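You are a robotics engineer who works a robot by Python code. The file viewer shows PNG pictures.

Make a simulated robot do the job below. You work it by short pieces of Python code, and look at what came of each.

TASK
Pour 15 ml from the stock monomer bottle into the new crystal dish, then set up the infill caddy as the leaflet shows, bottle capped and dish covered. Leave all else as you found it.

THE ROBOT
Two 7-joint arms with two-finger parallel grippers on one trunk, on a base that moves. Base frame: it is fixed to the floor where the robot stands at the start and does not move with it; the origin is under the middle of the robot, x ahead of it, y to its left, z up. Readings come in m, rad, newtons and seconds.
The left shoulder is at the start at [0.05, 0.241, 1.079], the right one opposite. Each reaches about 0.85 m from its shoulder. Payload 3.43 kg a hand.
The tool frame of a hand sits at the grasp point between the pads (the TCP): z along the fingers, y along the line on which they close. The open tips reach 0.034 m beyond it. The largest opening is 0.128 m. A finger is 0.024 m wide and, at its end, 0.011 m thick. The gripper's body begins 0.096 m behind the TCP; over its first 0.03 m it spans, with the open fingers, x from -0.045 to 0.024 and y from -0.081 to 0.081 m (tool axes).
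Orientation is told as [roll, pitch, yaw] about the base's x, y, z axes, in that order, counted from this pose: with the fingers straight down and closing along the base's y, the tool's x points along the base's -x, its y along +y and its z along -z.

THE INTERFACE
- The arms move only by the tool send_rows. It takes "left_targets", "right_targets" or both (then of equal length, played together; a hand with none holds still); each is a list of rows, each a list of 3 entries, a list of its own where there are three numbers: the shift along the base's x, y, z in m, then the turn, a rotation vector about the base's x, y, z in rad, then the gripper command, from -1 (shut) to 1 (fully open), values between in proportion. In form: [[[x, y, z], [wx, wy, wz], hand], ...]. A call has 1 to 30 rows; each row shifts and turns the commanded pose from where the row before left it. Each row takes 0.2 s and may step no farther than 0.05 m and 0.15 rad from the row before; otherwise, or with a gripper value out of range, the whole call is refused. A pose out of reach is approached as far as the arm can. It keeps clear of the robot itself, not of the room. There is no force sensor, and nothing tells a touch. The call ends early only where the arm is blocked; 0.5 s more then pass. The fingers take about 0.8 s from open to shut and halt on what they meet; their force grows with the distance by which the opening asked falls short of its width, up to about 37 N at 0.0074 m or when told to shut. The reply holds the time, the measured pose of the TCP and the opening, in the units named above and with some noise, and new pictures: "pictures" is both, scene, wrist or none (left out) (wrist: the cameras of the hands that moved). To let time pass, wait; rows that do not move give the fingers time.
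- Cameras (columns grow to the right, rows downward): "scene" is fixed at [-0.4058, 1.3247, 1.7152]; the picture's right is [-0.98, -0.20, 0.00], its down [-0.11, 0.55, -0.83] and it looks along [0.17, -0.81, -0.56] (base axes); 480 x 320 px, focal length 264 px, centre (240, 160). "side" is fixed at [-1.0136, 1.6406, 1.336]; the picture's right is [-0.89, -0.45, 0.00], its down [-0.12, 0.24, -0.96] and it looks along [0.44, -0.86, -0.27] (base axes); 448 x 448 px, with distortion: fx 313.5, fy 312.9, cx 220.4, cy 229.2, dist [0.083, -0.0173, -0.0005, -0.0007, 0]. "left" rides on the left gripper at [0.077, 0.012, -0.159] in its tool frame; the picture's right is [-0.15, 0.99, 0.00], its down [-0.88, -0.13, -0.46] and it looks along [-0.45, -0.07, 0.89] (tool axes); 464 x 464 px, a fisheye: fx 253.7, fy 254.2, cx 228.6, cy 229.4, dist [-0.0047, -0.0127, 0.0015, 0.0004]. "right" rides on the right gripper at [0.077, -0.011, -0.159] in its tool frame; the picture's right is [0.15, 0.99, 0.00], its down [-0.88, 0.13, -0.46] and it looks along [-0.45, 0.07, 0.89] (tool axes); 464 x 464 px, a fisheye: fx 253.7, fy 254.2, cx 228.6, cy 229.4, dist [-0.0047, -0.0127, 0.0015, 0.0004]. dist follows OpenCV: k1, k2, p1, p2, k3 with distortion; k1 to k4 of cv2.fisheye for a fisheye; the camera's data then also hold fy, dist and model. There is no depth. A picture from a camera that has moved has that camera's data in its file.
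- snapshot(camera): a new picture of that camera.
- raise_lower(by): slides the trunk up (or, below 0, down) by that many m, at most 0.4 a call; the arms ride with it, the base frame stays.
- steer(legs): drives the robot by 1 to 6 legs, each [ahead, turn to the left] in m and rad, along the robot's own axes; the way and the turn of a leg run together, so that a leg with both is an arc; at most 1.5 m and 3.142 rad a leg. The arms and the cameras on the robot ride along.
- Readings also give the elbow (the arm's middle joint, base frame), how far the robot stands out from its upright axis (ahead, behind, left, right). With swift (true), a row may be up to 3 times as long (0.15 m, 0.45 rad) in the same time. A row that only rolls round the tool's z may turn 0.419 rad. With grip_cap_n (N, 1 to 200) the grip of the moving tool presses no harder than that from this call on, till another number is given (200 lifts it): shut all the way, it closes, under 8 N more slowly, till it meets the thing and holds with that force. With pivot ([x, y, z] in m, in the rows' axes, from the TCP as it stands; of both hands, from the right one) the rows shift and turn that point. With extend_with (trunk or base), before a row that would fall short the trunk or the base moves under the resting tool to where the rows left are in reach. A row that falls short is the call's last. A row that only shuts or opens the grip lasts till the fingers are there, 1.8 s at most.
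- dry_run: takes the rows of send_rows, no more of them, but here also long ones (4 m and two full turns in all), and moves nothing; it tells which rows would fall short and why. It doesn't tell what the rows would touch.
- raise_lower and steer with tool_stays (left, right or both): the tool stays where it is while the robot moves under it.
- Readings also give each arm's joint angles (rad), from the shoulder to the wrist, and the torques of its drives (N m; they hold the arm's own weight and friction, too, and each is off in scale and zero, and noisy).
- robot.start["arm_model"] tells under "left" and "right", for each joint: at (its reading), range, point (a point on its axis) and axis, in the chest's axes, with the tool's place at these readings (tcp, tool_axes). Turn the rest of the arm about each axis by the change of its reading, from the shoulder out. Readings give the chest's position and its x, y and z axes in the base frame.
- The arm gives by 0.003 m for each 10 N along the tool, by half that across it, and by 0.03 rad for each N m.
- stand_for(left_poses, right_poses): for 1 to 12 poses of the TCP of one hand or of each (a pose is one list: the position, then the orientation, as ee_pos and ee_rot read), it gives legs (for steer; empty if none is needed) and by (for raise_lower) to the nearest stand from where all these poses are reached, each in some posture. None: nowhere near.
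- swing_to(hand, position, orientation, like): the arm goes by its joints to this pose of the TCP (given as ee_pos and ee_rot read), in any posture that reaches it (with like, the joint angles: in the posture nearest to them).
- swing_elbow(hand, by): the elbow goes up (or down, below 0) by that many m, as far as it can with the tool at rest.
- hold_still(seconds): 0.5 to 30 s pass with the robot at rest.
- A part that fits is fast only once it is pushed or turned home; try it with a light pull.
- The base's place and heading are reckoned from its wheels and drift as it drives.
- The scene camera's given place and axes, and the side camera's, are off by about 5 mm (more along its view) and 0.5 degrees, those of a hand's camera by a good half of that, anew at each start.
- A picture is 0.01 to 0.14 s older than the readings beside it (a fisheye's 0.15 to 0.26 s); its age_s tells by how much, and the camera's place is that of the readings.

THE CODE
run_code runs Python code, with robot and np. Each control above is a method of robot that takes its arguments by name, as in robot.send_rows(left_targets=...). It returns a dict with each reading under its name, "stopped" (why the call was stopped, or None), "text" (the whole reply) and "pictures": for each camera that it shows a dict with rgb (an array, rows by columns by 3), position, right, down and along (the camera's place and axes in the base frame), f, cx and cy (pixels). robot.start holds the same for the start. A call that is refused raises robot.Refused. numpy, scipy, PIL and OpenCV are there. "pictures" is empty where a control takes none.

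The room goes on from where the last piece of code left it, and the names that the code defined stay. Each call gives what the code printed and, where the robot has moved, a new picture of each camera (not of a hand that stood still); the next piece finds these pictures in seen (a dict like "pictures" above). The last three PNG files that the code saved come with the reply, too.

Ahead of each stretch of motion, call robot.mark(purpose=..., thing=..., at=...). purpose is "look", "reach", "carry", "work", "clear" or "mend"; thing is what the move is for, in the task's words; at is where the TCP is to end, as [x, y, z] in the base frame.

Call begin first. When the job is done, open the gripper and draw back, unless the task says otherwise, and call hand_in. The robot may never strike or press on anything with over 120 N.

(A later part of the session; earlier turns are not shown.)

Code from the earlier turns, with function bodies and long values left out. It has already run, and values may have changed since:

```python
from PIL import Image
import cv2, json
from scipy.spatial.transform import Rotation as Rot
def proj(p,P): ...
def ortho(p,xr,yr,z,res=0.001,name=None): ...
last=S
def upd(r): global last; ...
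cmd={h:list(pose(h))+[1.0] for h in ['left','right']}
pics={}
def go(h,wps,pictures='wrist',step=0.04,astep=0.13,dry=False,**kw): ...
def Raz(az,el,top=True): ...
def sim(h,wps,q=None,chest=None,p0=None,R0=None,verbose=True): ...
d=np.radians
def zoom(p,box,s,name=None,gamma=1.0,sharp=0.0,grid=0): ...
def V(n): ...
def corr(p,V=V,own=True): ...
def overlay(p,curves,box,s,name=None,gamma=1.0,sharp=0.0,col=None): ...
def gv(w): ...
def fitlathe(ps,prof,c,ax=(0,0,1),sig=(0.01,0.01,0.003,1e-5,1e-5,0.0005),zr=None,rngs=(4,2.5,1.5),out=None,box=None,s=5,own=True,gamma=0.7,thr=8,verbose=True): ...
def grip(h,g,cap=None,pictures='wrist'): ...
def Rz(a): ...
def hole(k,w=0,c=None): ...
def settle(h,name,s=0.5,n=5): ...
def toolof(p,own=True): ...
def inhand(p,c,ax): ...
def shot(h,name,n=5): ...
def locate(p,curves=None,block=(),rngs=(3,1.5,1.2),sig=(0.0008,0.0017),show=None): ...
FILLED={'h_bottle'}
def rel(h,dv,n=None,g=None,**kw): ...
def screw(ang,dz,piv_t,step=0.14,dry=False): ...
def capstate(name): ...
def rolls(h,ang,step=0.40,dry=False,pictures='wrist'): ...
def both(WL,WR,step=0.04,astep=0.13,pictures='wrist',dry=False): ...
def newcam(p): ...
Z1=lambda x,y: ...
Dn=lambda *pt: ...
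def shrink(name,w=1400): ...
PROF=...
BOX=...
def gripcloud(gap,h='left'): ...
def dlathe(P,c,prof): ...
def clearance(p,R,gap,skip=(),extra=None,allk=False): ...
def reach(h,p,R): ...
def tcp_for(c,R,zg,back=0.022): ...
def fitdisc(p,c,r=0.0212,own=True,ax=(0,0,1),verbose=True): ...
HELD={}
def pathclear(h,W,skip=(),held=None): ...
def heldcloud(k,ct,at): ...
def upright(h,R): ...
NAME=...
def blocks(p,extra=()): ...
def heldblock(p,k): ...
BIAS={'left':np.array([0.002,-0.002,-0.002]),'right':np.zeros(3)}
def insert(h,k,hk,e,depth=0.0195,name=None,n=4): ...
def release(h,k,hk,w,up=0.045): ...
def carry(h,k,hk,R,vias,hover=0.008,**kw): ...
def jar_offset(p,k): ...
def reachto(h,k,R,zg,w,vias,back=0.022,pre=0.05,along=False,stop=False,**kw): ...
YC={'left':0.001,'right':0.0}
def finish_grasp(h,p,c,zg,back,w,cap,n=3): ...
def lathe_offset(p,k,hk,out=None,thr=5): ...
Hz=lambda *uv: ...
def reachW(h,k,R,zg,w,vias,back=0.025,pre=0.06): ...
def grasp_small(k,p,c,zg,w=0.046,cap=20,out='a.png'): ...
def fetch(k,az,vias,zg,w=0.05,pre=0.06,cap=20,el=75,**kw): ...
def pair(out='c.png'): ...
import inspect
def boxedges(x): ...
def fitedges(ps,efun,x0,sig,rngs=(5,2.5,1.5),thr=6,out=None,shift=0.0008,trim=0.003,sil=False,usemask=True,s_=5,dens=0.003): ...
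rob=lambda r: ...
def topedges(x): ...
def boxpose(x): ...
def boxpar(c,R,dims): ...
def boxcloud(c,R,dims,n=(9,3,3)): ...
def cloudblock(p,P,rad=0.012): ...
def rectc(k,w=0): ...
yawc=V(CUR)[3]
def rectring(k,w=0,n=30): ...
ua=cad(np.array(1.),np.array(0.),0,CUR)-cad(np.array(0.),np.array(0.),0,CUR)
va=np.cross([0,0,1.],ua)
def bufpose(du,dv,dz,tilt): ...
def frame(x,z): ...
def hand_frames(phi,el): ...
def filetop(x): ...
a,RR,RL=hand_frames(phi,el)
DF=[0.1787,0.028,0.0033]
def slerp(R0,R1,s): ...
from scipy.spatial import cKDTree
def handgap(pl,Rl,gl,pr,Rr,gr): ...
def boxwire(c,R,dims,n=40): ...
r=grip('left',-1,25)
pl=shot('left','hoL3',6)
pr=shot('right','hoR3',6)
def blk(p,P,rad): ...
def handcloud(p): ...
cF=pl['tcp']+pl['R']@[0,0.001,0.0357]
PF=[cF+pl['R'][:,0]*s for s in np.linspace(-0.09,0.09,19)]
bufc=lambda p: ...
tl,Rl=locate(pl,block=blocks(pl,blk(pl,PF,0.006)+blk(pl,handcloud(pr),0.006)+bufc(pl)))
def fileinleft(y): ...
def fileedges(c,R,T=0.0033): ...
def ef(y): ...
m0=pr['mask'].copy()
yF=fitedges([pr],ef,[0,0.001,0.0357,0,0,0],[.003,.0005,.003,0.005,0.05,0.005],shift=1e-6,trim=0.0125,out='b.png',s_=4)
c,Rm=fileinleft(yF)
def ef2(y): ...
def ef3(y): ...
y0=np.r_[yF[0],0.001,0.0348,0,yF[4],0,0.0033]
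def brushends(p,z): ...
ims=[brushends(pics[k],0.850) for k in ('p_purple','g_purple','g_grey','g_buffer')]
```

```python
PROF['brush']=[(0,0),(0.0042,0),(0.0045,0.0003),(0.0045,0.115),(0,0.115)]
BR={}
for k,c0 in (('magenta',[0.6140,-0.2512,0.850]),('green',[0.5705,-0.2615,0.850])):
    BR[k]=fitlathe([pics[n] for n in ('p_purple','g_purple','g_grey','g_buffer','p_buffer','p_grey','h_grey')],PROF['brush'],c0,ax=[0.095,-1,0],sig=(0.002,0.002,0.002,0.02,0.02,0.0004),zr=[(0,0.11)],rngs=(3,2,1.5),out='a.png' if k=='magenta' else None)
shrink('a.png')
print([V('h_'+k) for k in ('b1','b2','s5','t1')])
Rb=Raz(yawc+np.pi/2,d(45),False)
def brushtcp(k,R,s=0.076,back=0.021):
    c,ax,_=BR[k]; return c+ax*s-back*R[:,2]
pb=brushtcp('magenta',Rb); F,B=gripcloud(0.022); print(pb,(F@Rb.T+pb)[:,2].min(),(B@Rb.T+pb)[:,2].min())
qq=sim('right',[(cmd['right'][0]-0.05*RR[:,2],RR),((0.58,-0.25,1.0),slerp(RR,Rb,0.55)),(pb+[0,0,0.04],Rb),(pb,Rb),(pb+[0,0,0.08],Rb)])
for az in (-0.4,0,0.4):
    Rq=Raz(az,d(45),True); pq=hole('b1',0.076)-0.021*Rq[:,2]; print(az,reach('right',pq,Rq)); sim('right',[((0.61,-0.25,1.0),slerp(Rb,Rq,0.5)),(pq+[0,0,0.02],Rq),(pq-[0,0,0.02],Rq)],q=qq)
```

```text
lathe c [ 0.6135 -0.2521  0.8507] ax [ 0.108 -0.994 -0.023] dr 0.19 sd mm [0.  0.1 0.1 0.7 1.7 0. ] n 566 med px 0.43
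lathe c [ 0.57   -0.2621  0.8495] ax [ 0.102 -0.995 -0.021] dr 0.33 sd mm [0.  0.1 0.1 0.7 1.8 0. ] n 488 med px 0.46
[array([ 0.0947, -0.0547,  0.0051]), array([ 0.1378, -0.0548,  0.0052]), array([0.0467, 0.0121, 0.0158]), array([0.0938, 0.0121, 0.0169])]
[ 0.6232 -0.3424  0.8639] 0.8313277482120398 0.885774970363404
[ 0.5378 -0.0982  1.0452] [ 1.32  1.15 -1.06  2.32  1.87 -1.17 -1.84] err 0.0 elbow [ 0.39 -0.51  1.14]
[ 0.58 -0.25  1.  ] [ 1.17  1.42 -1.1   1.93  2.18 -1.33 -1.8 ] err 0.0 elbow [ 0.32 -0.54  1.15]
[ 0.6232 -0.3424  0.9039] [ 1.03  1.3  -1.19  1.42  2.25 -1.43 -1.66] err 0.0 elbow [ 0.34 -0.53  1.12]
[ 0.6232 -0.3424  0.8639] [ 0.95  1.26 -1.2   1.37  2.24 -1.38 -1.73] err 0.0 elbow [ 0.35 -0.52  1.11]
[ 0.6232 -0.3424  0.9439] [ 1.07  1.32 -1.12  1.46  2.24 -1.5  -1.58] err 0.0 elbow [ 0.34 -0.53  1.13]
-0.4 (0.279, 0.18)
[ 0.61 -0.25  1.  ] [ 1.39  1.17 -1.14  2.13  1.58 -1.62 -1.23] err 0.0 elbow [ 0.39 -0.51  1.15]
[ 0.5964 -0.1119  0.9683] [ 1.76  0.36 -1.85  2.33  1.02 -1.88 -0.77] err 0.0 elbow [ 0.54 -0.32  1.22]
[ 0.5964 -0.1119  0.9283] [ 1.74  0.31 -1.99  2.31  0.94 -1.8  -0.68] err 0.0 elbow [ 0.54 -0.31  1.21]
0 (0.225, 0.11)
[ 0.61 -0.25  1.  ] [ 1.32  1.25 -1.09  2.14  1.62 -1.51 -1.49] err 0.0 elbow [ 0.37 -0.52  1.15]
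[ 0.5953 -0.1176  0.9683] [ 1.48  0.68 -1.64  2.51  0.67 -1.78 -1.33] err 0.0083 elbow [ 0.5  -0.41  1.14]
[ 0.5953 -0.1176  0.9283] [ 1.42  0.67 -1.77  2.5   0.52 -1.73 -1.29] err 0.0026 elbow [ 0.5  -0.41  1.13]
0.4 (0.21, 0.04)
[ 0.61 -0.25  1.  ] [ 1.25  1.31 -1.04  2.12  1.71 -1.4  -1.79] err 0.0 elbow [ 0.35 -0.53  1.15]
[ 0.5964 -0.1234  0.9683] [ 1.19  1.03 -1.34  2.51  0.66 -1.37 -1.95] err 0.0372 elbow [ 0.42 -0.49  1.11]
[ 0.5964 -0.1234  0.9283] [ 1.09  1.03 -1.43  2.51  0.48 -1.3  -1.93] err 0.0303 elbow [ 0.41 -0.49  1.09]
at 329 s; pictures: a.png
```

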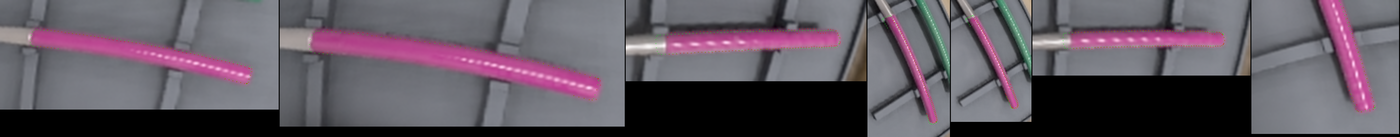

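```python
HL=fileinleft([0.0001,0.0011,0.0348,0,0.006,-0.002])   # centre, axes (a, width, normal) in left tool
sc=rectc('r_slot'); kz=np.array([0,0,1.])
def filepose(du,dv,dz,tilt,yaw=0):
    """dz: height of the middle of the bottom edge over the caddy top; tilt>0: round (right) end lower"""
    Rw=Rz(yaw)@Rot.from_rotvec(va*tilt).as_matrix()@frame(ua,-kz)@np.array([[1,0,0],[0,0,1],[0,-1,0.]])
    up=Rw[:,1]*np.sign(Rw[2,1]); c=sc+ua*du+va*dv+kz*dz+up*0.014; R=Rw@HL[1].T; return c-R@HL[0],R
pS,RS=filepose(-0.002,0,0.0105,0.07); print(pS,RS.round(2),(RS@HL[1])[:,0])
Rbt=Raz(yawc+np.pi/2+0.008,d(45),True)
def brushtcp(k,R,s=0.072,back=0.0305):
    c,ax,_=BR[k]; return c+ax*s-back*R[:,2]
pb=brushtcp('magenta',Rbt); F,B=gripcloud(0.022); print(pb,(F@Rbt.T+pb)[:,2].min(),(B@Rbt.T+pb)[:,2].min())
def rollz(R,a): return R@Rz(a)
v=np.cross(RR[:,2],Rbt[:,2]); Ra=Rot.from_rotvec(v/np.linalg.norm(v)*np.arcsin(np.linalg.norm(v))).as_matrix()@RR
ang=np.arctan2(Rbt[:,0]@Ra[:,1],Rbt[:,0]@Ra[:,0])%(2*np.pi); print(ang)
p0=cmd['right'][0]; P=[p0+[0,-0.06,0.015],np.array([0.58,-0.22,0.99]),np.array([0.61,-0.31,0.95]),pb+[0,-0.004,0.05]]
WR=[(P[0],Ra,gv(0.036),2),(P[1],rollz(Ra,ang/3),gv(0.03),5),(P[2],rollz(Ra,2*ang/3),gv(0.026),5),(P[3],Rbt,None,5),(pb+[0,0,0.022]-BIAS['right'],None,None,2)]
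L0=cmd['left'][1]; l0=cmd['left'][0]
WL=[(None,None,None,3),(l0+[-0.02,-0.005,-0.003],slerp(L0,RS,0.3),None,4),(pS+[0,0.005,0.035],slerp(L0,RS,0.85),None,7),(pS-BIAS['left']+[0,0,0.012],RS,None,3),(pS-BIAS['left'],RS,None,2)]
hcL=boxcloud(HL[0]-HL[1][:,2]*0.0017,HL[1],DF,(19,3,1))
print(pathclear('right',WR),pathclear('left',WL,held=hcL),both(WL,WR,dry=True))
qq=sim('right',[(w[0],w[1] if w[1] is not None else Rbt) for w in WR])
for sg in (1,-1):
    Rq=Raz(1.3,d(45),False); pq=hole('b1',0.08)-0.0305*Rq[:,2]; print(sg,reach('right',pq,Rq)); sim('right',[(pb+[0,0,0.08],Rbt),((0.61,-0.25,1.0),rollz(Rbt,sg*1.45)),(pq+[0,0,0.02],Rq),(pq-[0,0,0.02],Rq)],q=qq)
def rowsof(h,W):
    p0,R0,g0=cmd[h]; out=[]
    for w in W:
        p=p0 if w[0] is None else np.array(w[0],float); R=R0 if w[1] is None else w[1]; g=g0 if w[2] is None else w[2]
        out+=[(p0+(p-p0)*s,slerp(R0,R,s),(g0+(g-g0)*s+1)*0.064) for s in np.arange(1,w[3]+1)/w[3]]; p0,R0,g0=p,R,g
    return out
def twogap(WL,WR,heldL=None,heldR=None):
    o=[]
    for (pl_,Rl_,gl),(pr_,Rr_,gr) in zip(rowsof('left',WL),rowsof('right',WR)):
        A=np.vstack(list(gripcloud(max(gl,0.003)))+([heldL] if heldL is not None else []))@Rl_.T+pl_; B=np.vstack(list(gripcloud(max(gr,0.003)))+([heldR] if heldR is not None else []))@Rr_.T+pr_; o.append(round(cKDTree(A).query(B)[0].min()*1000))
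    return o
print(twogap(WL,WR,hcL))
```

```text
[ 0.5534 -0.0694  0.9166] [[ 0.09 -1.   -0.01]
 [-0.99 -0.09  0.08]
 [-0.08  0.   -1.  ]] [ 0.0947 -0.993  -0.0699]
[ 0.6235 -0.3451  0.8707] 0.8381365635389227 0.9046046009704583
4.5474157505181
[(101, 'buffer'), (99, 'caddy'), (52, 'rest'), (32, 'rest'), (5, 'rest')] [(38, 'purple'), (38, 'purple'), (53, 'buffer'), (39, 'buffer'), (27, 'caddy')] every row is in reach
[ 0.5417 -0.1263  1.0219] [ 1.18  1.22 -1.05  2.17  2.08 -1.19 -2.19] err 0.0 elbow [ 0.37 -0.52  1.13]
[ 0.58 -0.22  0.99] [ 1.14  1.35 -1.11  1.92  2.21 -1.29 -1.07] err 0.0 elbow [ 0.34 -0.53  1.14]
[ 0.61 -0.31  0.95] [ 1.11  1.35 -1.18  1.6   2.26 -1.42  0.13] err 0.0 elbow [ 0.33 -0.53  1.14]
[ 0.6235 -0.3491  0.9207] [ 1.09  1.31 -1.22  1.41  2.26 -1.47  1.49] err 0.0 elbow [ 0.34 -0.53  1.13]
[ 0.6223 -0.3436  0.8939] [ 1.04  1.29 -1.23  1.41  2.26 -1.42  1.45] err 0.0 elbow [ 0.35 -0.53  1.12]
1 (0.324, -0.07)
[ 0.6235 -0.3451  0.9507] [ 1.13  1.32 -1.18  1.44  2.26 -1.52  1.56] err 0.0 elbow [ 0.34 -0.53  1.13]
[ 0.61 -0.25  1.  ] [ 1.78  1.32 -1.81  1.75  2.38 -1.29  3.  ] err 0.0711 elbow [ 0.35 -0.53  1.18]
[ 0.6043 -0.1384  0.979 ] [ 2.93  0.48 -2.57  2.51  2.86  0.36  3.  ] err 0.855 elbow [ 0.32 -0.37  1.44]
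[ 0.6043 -0.1384  0.939 ] [ 2.63  0.63 -2.52  2.51  2.86  0.82  3.  ] err 0.8241 elbow [ 0.39 -0.41  1.38]
-1 (0.324, -0.07)
[ 0.6235 -0.3451  0.9507] [ 1.13  1.32 -1.18  1.44  2.26 -1.52  1.56] err 0.0 elbow [ 0.34 -0.53  1.13]
[ 0.61 -0.25  1.  ] [ 1.07  1.28 -0.97  1.75  2.19 -1.44  0.47] err 0.0 elbow [ 0.35 -0.53  1.13]
[ 0.6043 -0.1384  0.979 ] [ 0.92  1.21 -0.91  2.16  1.75 -1.01 -0.48] err 0.0 elbow [ 0.36 -0.52  1.1 ]
[ 0.6043 -0.1384  0.939 ] [ 0.84  1.21 -0.96  2.14  1.69 -0.93 -0.53] err 0.0 elbow [ 0.35 -0.52  1.09]
[32, 58, 66, 80, 93, 101, 106, 113, 116, 115, 121, 133, 133, 137, 150, 163, 168, 165, 163]
at 329 s; pictures: scene, side
```

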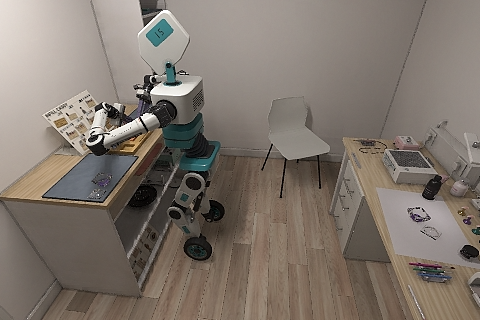

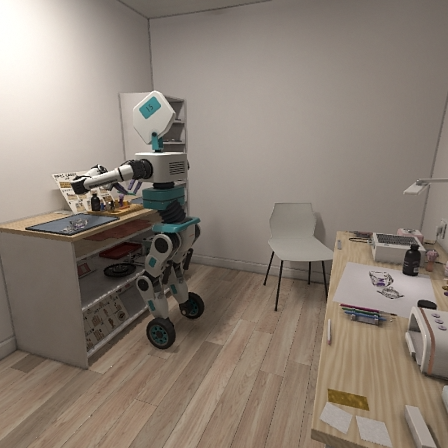

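```python
exec(inspect.getsource(both).replace("dry=False):","dry=False,**kw):").replace("pictures=pictures))","pictures=pictures,**kw))"))
WR[-1]=(pb+[0,0,0.027]-BIAS['right'],None,None,2)
robot.mark(purpose='carry',thing=NAME['file'],at=filepose(0,0,-0.013,0)[0].tolist())
try: r=both(WL,WR)
except robot.Refused as ex:
    print('refused:',str(ex)[:300]); r=both(WL,WR,swift=True)
upd(robot.hold_still(seconds=0.5)); pl=shot('left','h_file',6); pr=shot('right','p_magenta',6)
def fileoff(pl,out='a.png'):
    PF=[pl['tcp']+pl['R']@(HL[0]+HL[1][:,0]*s+HL[1][:,1]*w) for s in np.linspace(-0.088,0.088,45) for w in (-0.012,0.012)]
    tl,Rl=locate(pl,block=blocks(pl,[(u,r-1.5) for u,r in blk(pl,PF,0.002)]+bufc(pl)))
    c=tl+Rl@HL[0]; Rw=Rl@HL[1]; up=Rw[:,1]*np.sign(Rw[2,1])
    for s in (0.0893,0,-0.0893):
        e=c+Rw[:,0]*s-up*0.014-sc; print('bottom',s,(np.array([e@ua-s,e@va,e[2]])*1000).round(1))
    r_=V('r_slot'); ring_=rectring('r_slot',0,90)
    overlay(pl,[ring_,boxwire(c-Rw[:,2]*0.00165,Rw,DF)],(190,80,260,215),9,out,gamma=0.7); return tl,Rl,c,Rw
tl,Rl,c,Rw=fileoff(pl)
```

```text
refused: row 3 steps farther than a row can; nothing moved
left at [ 0.5543 -0.0686  0.9177] err [ 2.3 -0.8 -1.6] gap 0.0031 q [1.553, -0.063, -1.588, 1.553, -1.581, 1.628, 0.113] t 333.9
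right at [ 0.6222 -0.3446  0.897 ] err [-0.1 -1.  -1.9] gap 0.0264 q [1.244, 1.311, -1.477, 1.412, 2.325, -1.386, 1.422] t 333.9
{'h_file': (43, 0.28)}
pic corr [-1.   0.8 -0.1 -0.6 -1.3  0.1] sd [0.3 0.4 0.4 1.5 1.4 1.4] true-cmd [ 3.8 -1.6 -1.6] [-0.    -0.003  0.005]
bottom 0.0893 [-1.9  3.   5.4]
bottom 0 [-1.7  2.5 11.6]
bottom -0.0893 [-1.5  2.  17.8]
at 334 s; pictures: scene, right, left, side, a.png
```

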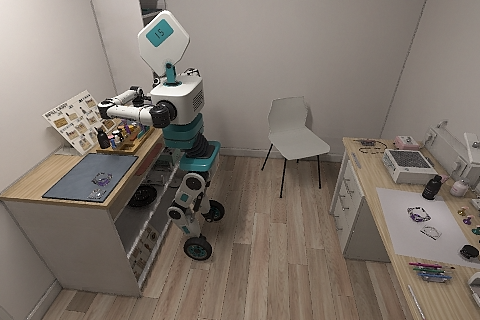

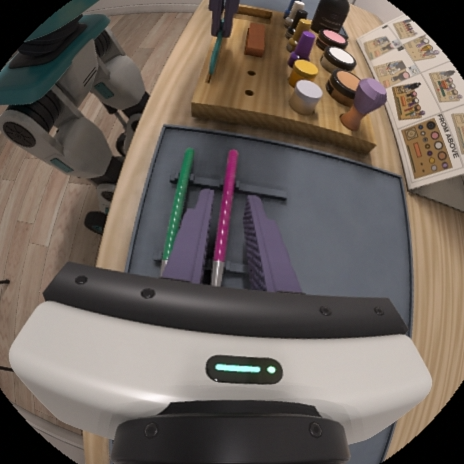

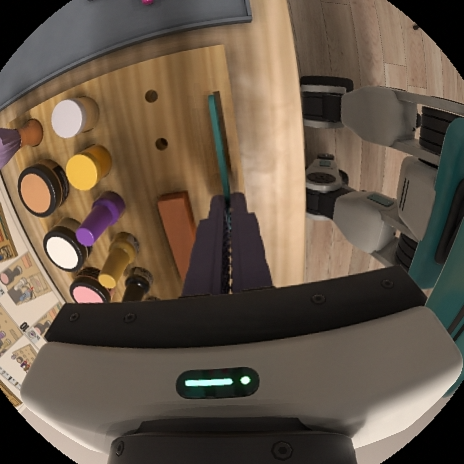

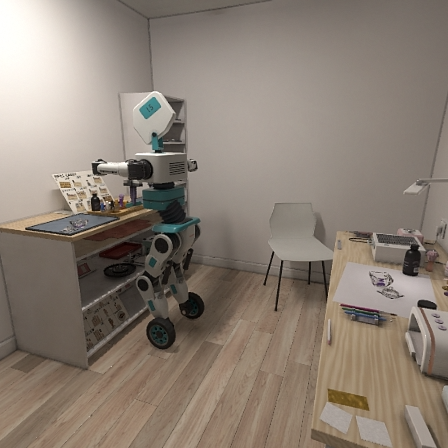

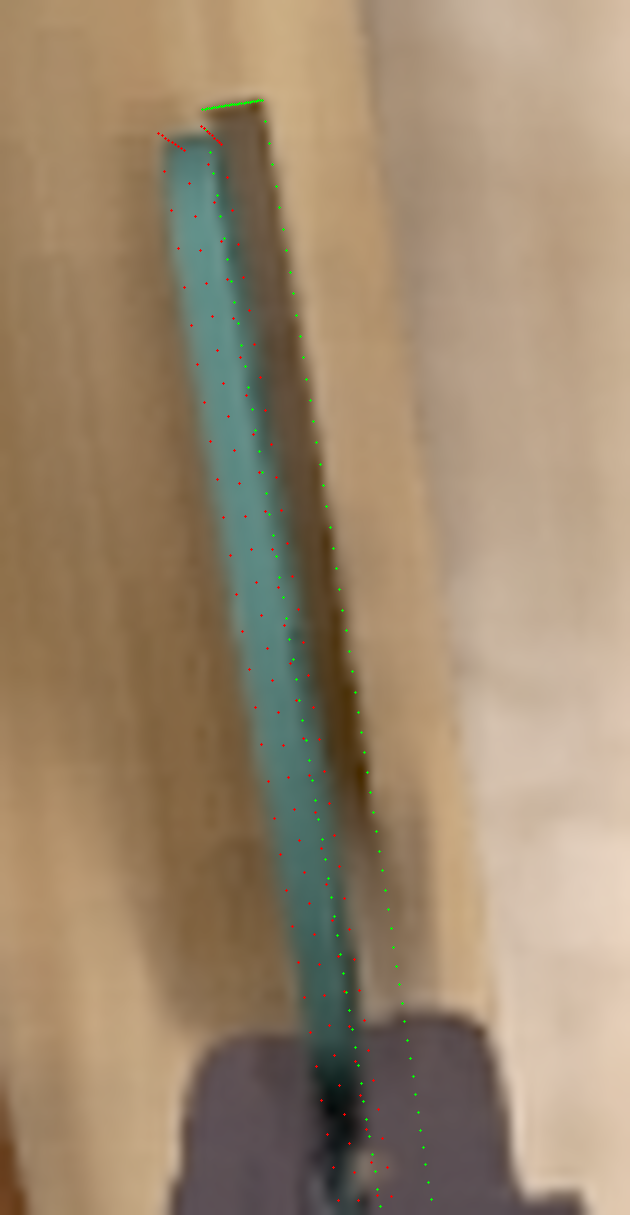

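```python
def cmdfor(h,t,R,p_,R_):
    """command that brings the true pose (t,R) to (p_,R_) given the present offset"""
    return cmd[h][0]+(p_-t),R_@R.T@cmd[h][1]
p1,R1=cmdfor('left',tl,Rl,*filepose(-0.0015,0,0.0072,0.07))
go('left',[(p1,R1,None,2)]); pl=settle('left','h_file2',n=6); tl,Rl,c,Rw=fileoff(pl)
```

```text
left at [ 0.5515 -0.069   0.9145] err [ 1.8 -0.7 -0.4] rot err [-0.003  0.001  0.003] gap 0.0031 q [1.545, -0.061, -1.592, 1.553, -1.583, 1.623, 0.108] t 335.3
{'h_file2': (40, 0.32)}
pic corr [-0.8 -0.7 -0.7  1.  -1.5  0.8] sd [0.3 0.4 0.4 1.5 1.4 1.4] true-cmd [ 3.8 -1.  -1.4] [-0.001 -0.002  0.004]
bottom 0.0893 [-2.3 -0.   1.2]
bottom 0 [-2.1  0.1  7.4]
bottom -0.0893 [-1.9  0.2 13.5]
at 336 s; pictures: scene, left, side, a.png
```

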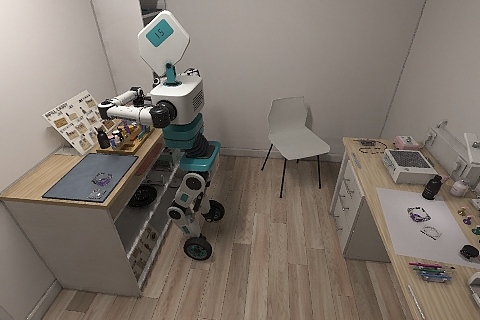

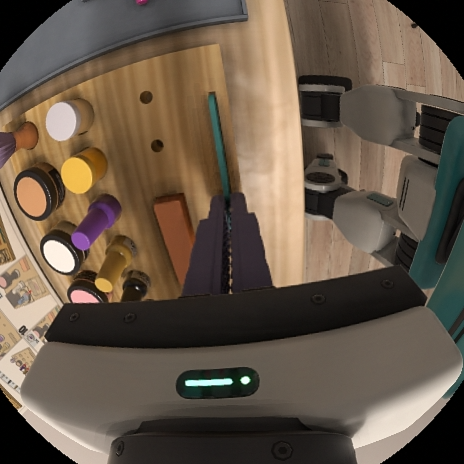

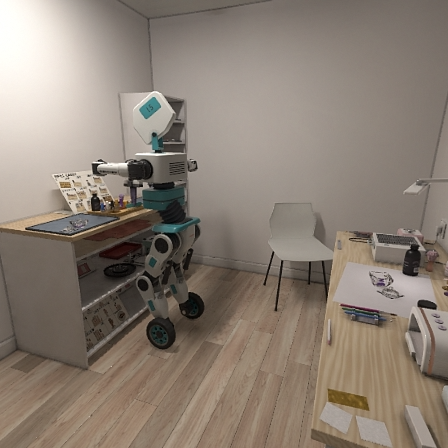

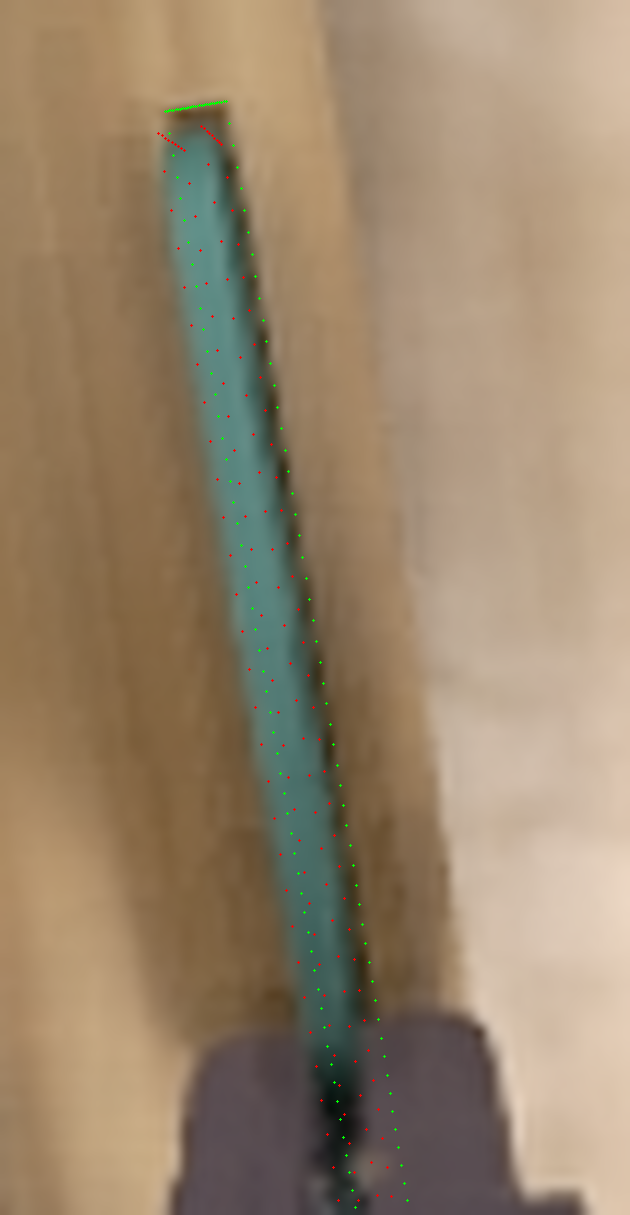

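```python
pa,Ra_=cmdfor('left',tl,Rl,*filepose(-0.0012,0,0.0025,0.07)); p1,R1=cmdfor('left',tl,Rl,*filepose(0.0002,0,-0.0012,0.06))
r=go('left',[(pa,Ra_,None,2),(p1,R1,None,2)]); print(r['left_joint torques']); pl=settle('left','i_file',n=6); tl,Rl,c,Rw=fileoff(pl)
pr2=shot('right','i_fileR',6); zoom(pr2,(190,0,260,110),9,'b.png',gamma=0.7);
```

```text
left at [ 0.5509 -0.0706  0.9056] err [ 1.2 -0.5 -0.8] rot err [-0.002 -0.003  0.005] gap 0.0031 q [1.532, -0.061, -1.606, 1.562, -1.602, 1.602, 0.119] t 336.8
[12.42, -0.46, 6.87, 0.72, 0.21, 0.0, 0.03]
{'i_file': (31, 0.32)}
pic corr [-0.1 -0.3 -0.4  0.5 -0.3  0.2] sd [0.3 0.4 0.4 1.6 1.5 1.5] true-cmd [ 2.8 -1.1 -1.1] [-0.002 -0.002  0.003]
bottom 0.0893 [ 0.1 -1.1 -6.1]
bottom 0 [ 0.3 -1.  -0.9]
bottom -0.0893 [ 0.4 -0.9  4.4]
at 337 s; pictures: scene, left, side, a.png, b.png
```

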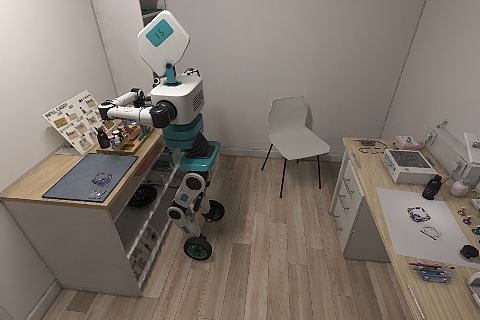

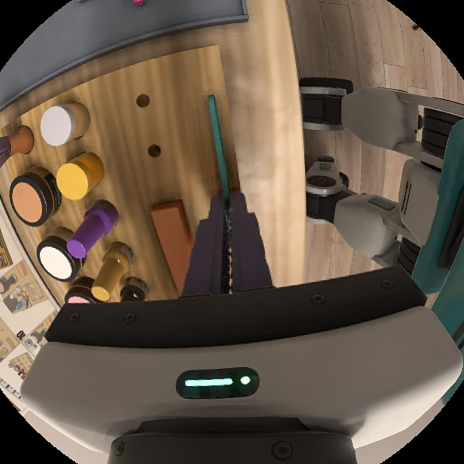

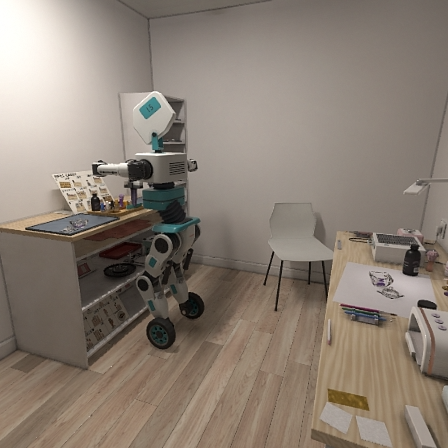

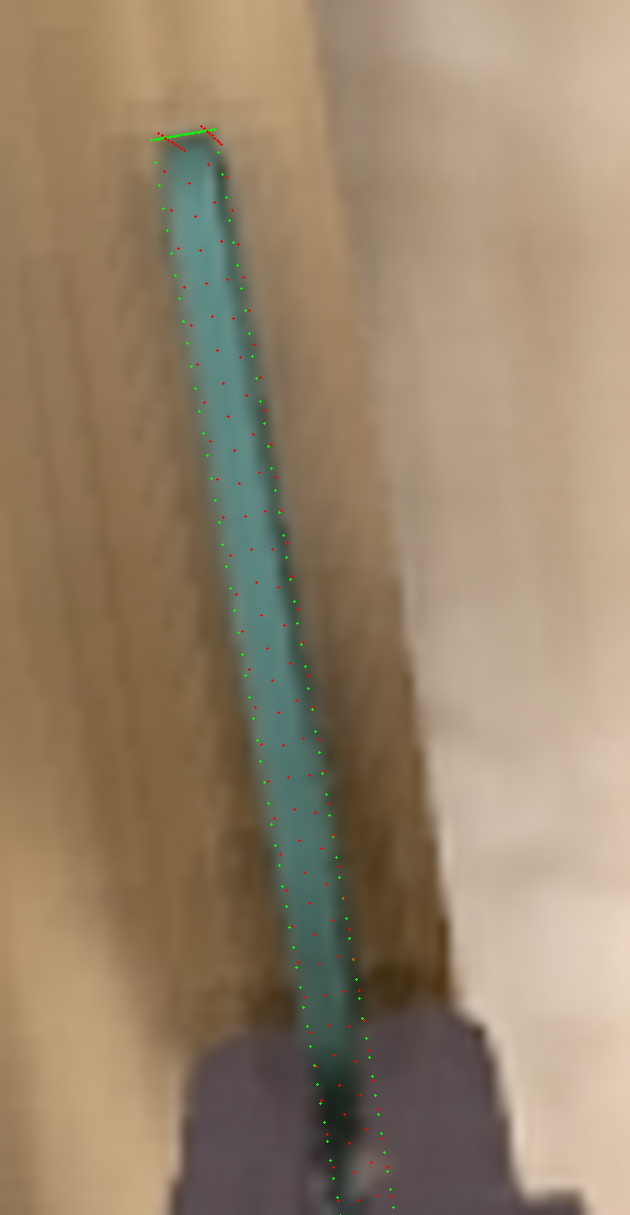

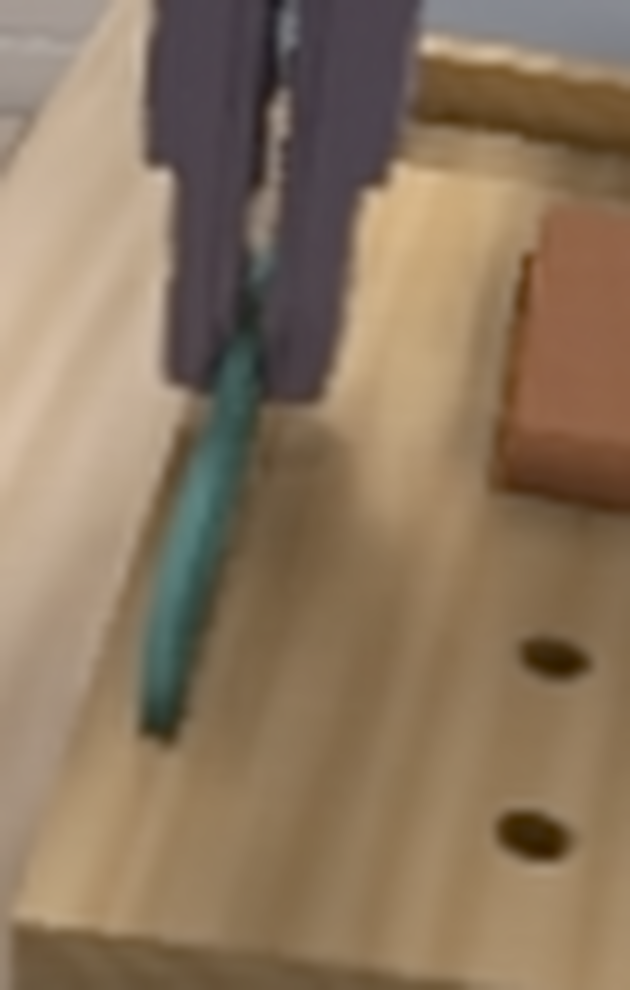

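```python
pa,Ra_=cmdfor('left',tl,Rl,*filepose(0.0002,-0.0001,-0.0055,0.02)); p1,R1=cmdfor('left',tl,Rl,*filepose(0.0,-0.0001,-0.012,0.0))
r=go('left',[(pa,Ra_,None,3),(p1,R1,None,2)]); print(r['left_joint torques']); pl=shot('left','i_file2',n=5); tl,Rl,c,Rw=fileoff(pl)
pr2=shot('right','i_fileR',6); zoom(pr2,(190,0,260,110),9,'b.png',gamma=0.7);
```

```text
left at [ 0.5522 -0.0677  0.8935] err [ 1.8 -0.8 -1.8] rot err [-0.004 -0.001 -0.   ] gap 0.0031 q [1.501, -0.007, -1.611, 1.618, -1.641, 1.539, 0.12] t 338.6
[12.89, -1.27, 6.93, 0.36, 0.02, -0.02, 0.05]
{'i_file2': (35, 0.49)}
pic corr [-0.9 -0.5 -1.   1.  -1.2  0.3] sd [0.3 0.4 0.4 1.6 1.5 1.5] true-cmd [ 3.1 -2.  -1.4] [-0.004 -0.001  0.001]
bottom 0.0893 [  1.   -0.1 -12.1]
bottom 0 [  1.    0.1 -12.3]
bottom -0.0893 [  1.    0.3 -12.5]
at 339 s; pictures: scene, left, side, a.png, b.png
```

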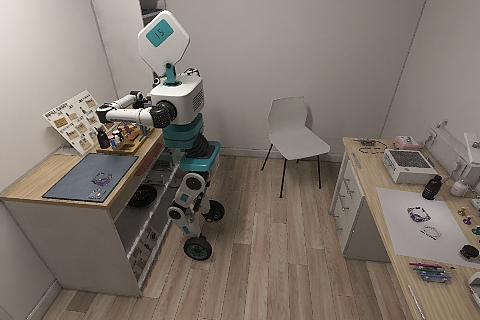

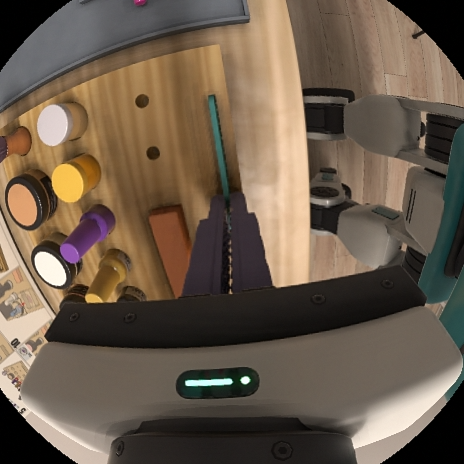

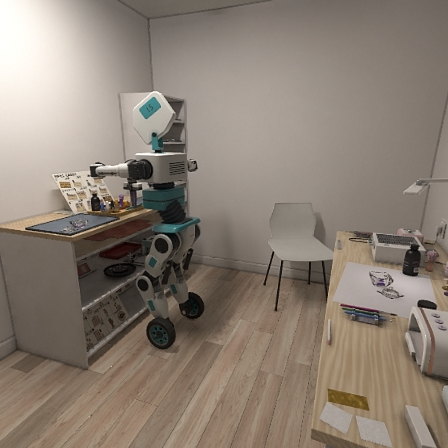

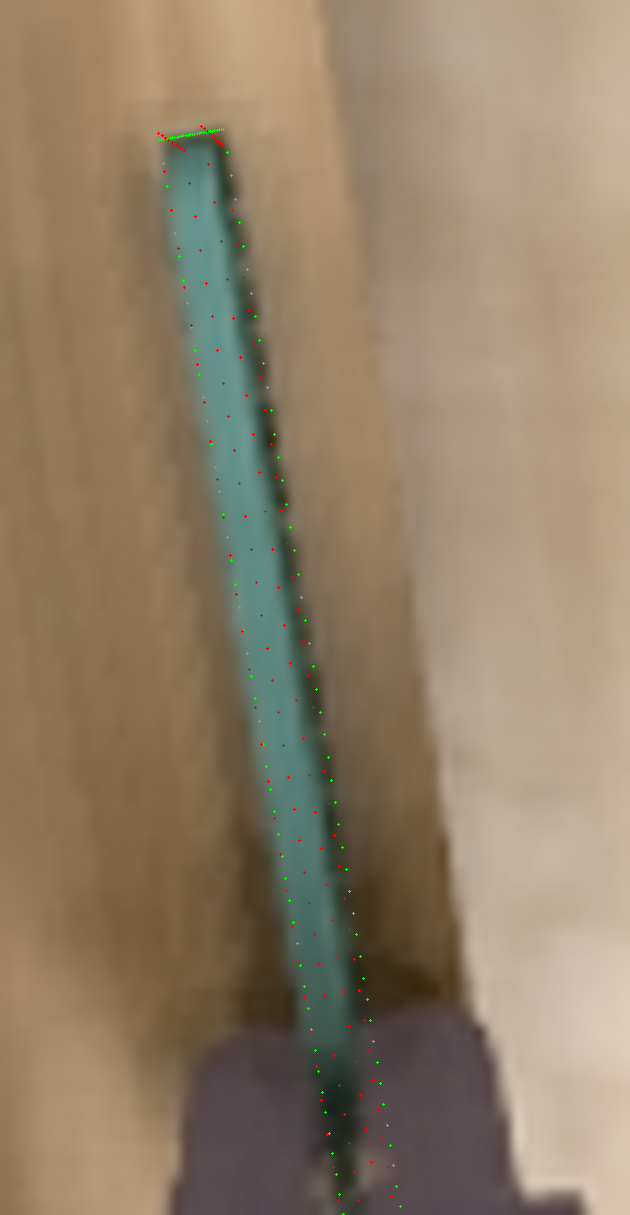

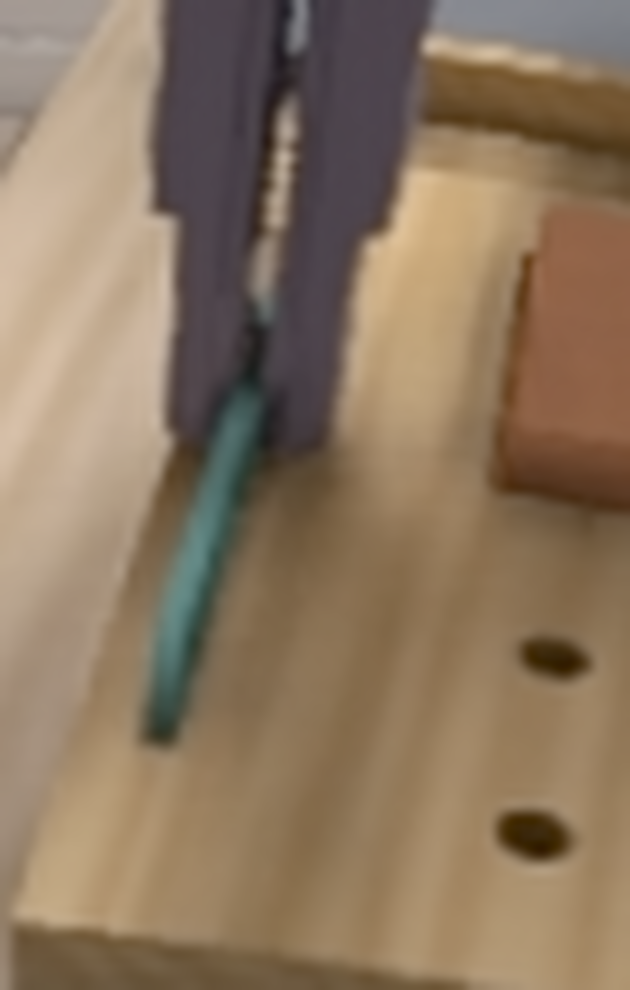

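```python
p0=cmd['left'][0].copy(); Ro=Raz(-1.476,d(72),True); po=np.array([0.572,0.025,0.935])
W=[(None,None,gv(0.018),1),(None,None,None,1),(p0+[0,0.004,0.028],None,gv(0.024),1),(po,Ro,gv(0.03),3)]
print(pathclear('left',W),go('left',W,dry=True))
robot.mark(purpose='clear',thing=NAME['file'],at=po.tolist())
go('left',W); BOX['file']=(rectc('r_slot',-0.006),[0.0895,0.002,0.014],yawc+np.pi/2); FILLED.add('r_slot')
pl=settle('left','r_file',n=6); pr2=shot('right','r_fileR',6)
filec=lambda p:blk(p,[rectc('r_slot',0.004)+ua*s for s in np.linspace(-0.088,0.088,45)],0.003)
tl,Rl=locate(pl,block=blocks(pl,bufc(pl)+filec(pl)))
topl=[rectc('r_slot',0.008)+ua*s+va*w for s in np.linspace(-0.08,0.08,30) for w in (-0.0017,0.0017)]
overlay(pl,[topl],(170,20,330,260),4,'a.png',gamma=0.8); overlay(pr2,[topl],(190,0,260,110),9,'b.png',gamma=0.7);
```

```text
[(4, 'caddy'), (4, 'caddy'), (7, 'caddy'), (24, 'buffer')] every row is in reach
left at [0.5733 0.0235 0.9359] err [ 1.3 -1.5  0.9] rot err [-0.002 -0.004  0.008] gap 0.0328 q [1.449, 0.525, -1.45, 1.993, -1.634, 1.351, -0.042] t 340.9
{'r_file': (39, 0.25)}
pic corr [ 0.1 -0.4 -1.1  1.5 -0.3  0.4] sd [0.4 0.4 0.4 1.4 1.5 1.4] true-cmd [ 2.2 -1.2  0.8] [-0.002 -0.003  0.005]
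at 341 s; pictures: scene, left, side, a.png, b.png
```

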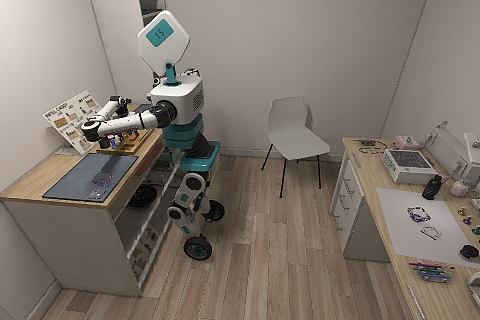

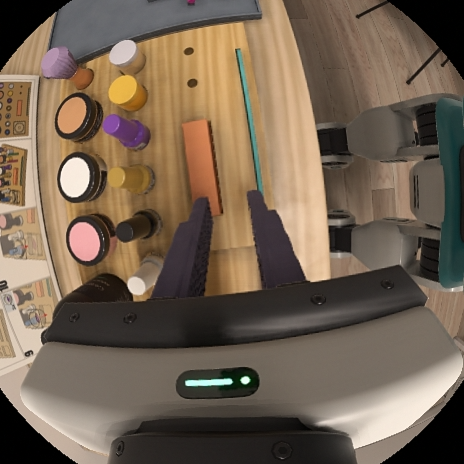

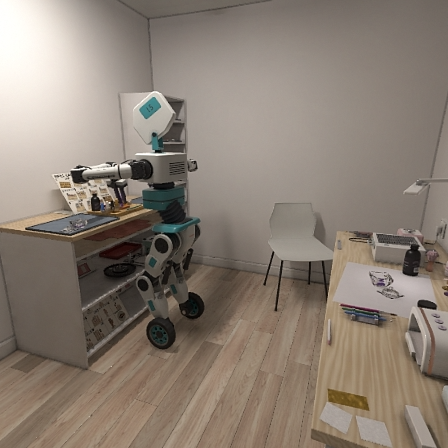

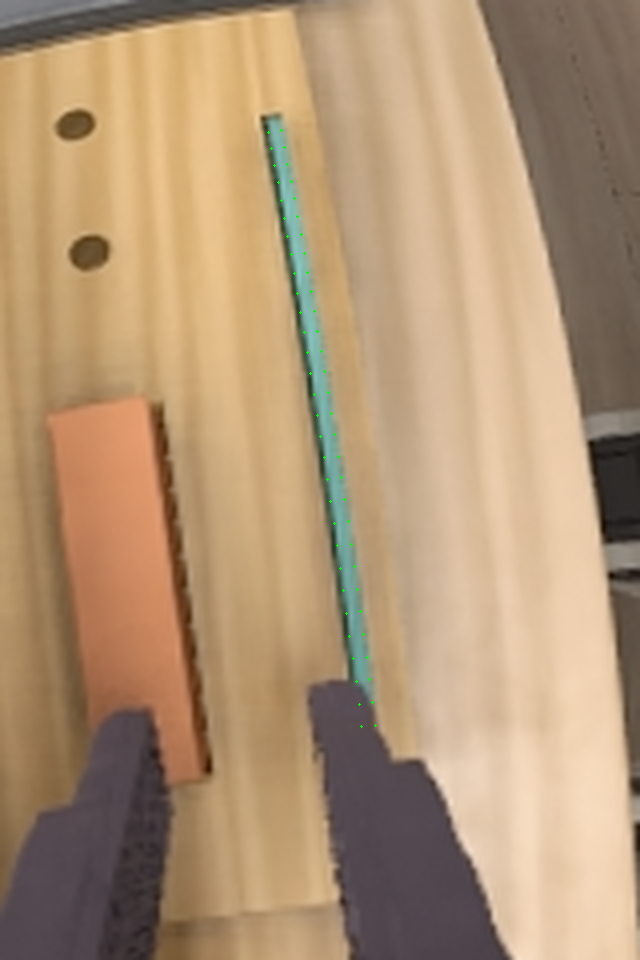

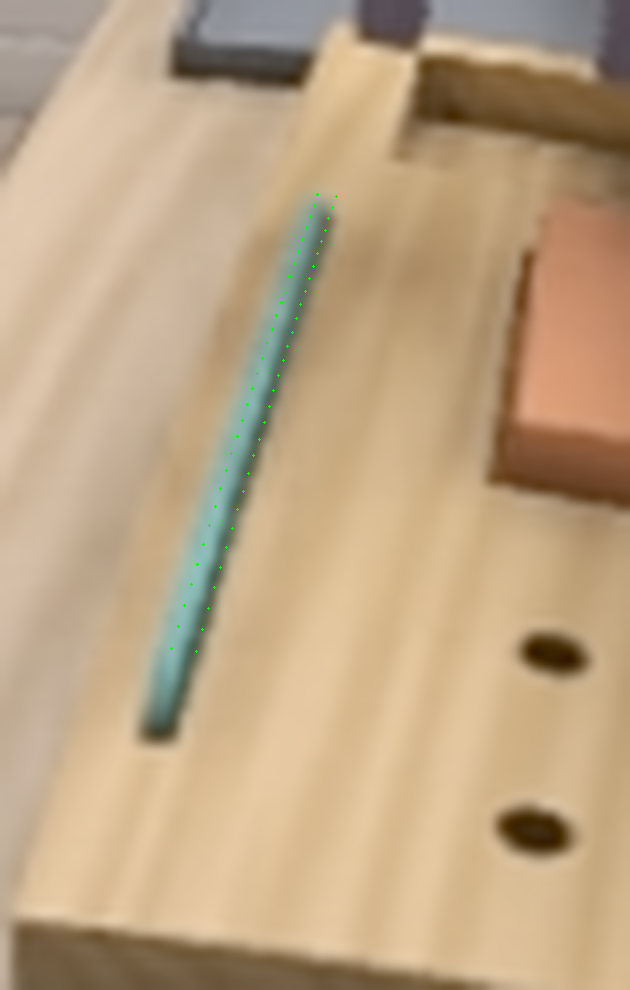

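```python
NAME['magenta']='magenta brush'; NAME['green']='green brush'
p=pr2; c0,ax0,_=BR['magenta']
c,ax,dr=fitlathe([p],PROF['brush'],c0,ax=ax0,sig=(0.002,0.002,0.001,0.01,0.01,0.0003),zr=[(0,0.11)],rngs=(4,2,1.5),out='a.png')
print(p['tcp']-p['cmd'][0],p['R'].T@(c+ax*0.072-p['tcp']),p['R'].T@ax)
tr,Rr=locate(p,block=blocks(p,bufc(p)+filec(p)))
for k in ('magenta','green'):
    c,ax,dr=fitlathe([p],PROF['brush'],BR[k][0],ax=BR[k][1],sig=(0.002,0.002,0.001,0.01,0.01,0.0003),zr=[(0,0.11)],rngs=(4,2,1.5)); print(Rr.T@(c+ax*0.072-tr),Rr.T@ax)
```

```text
lathe c [ 0.6118 -0.2512  0.8508] ax [ 0.1   -0.995 -0.025] dr -0.29 sd mm [0.1 0.7 0.9 1.8 9.9 0.1] n 92 med px 0.24
[-0.001  -0.0016 -0.0027] [-0.0174 -0.0003  0.0492] [-0.7252 -0.0054 -0.6885]
{'r_fileR': (52, 0.21)}
pic corr [ 1.   0.4 -0.7  1.2  0.6  0.7] sd [0.5 0.5 0.6 1.3 1.3 1. ] true-cmd [ 0.1 -1.7 -2. ] [ 0.001 -0.005  0.002]
lathe c [ 0.6132 -0.2512  0.8509] ax [ 0.088 -0.996 -0.016] dr 0.13 sd mm [0.1 0.7 0.9 1.3 9.8 0. ] n 120 med px 0.27
[-0.0174 -0.0008  0.0493] [-0.7177 -0.0165 -0.6962]
lathe c [ 0.5695 -0.261   0.8498] ax [ 0.097 -0.995 -0.02 ] dr 0.28 sd mm [0.2 0.7 0.9 3.2 9.9 0.1] n 69 med px 0.27
[-0.0219 -0.0447  0.0465] [-0.7204 -0.0079 -0.6935]
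at 341 s; pictures: a.png
```

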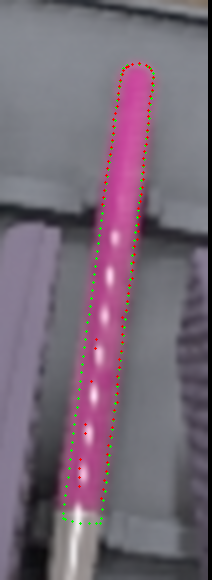

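```python
h='right'; R=cmd[h][1]; dv=R@(np.array([-0.0174,-0.0007,0.0493])-[0,YC[h],0.0305])+[0,0,0.0005]; print(dv)
robot.mark(purpose='reach',thing=NAME['magenta'],at=(cmd[h][0]+dv).tolist())
r=go(h,[(cmd[h][0]+dv,None,gv(0.02),3)]); print(r['right_joint torques']); r=grip(h,-1,30)
q=shot(h,'g_magenta',6); tr,Rr=locate(q,block=blocks(q,bufc(q)+filec(q)))
c,ax,dr=fitlathe([q],PROF['brush'],[0.6132,-0.2512,0.8505],ax=[0.095,-0.995,-0.018],sig=(0.002,0.002,0.0007,0.01,0.007,0.0003),zr=[(0,0.11)],rngs=(3,2,1.5),out='a.png')
HELD[h]=(Rr.T@(c-tr),Rr.T@ax); print(HELD[h],HELD[h][0]+0.072*HELD[h][1]); zoom(q,(170,110,290,290),5,'b.png',gamma=0.8);
```

```text
[-0.0013  0.0009 -0.0251]
right at [ 0.6221 -0.3441  0.8716] err [ 1.1 -1.4 -2.2] rot err [ 0.    -0.005  0.002] gap 0.0222 q [1.192, 1.288, -1.487, 1.382, 2.33, -1.346, 1.37] t 342.5
[10.21, 4.32, 6.2, 0.75, 0.71, -0.03, 0.04]
right grip 0.0086 None [0.6221, -0.3442, 0.8721] t 343.8
{'g_magenta': (41, 0.23)}
pic corr [ 0.1  0.2 -0.8  1.4 -0.2  0. ] sd [0.4 0.5 0.7 1.4 1.4 1.1] true-cmd [ 0.9 -2.  -1.3] [ 0.002 -0.004  0.001]
lathe c [ 0.6129 -0.2504  0.8506] ax [ 0.106 -0.994 -0.016] dr -0.04 sd mm [0.1 0.6 0.7 3.5 7.  0.1] n 62 med px 0.31
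(array([0.0515, 0.0008, 0.0826]), array([-0.7174,  0.0015, -0.6966])) [-0.0002  0.0009  0.0324]
at 344 s; pictures: scene, right, side, a.png, b.png
```

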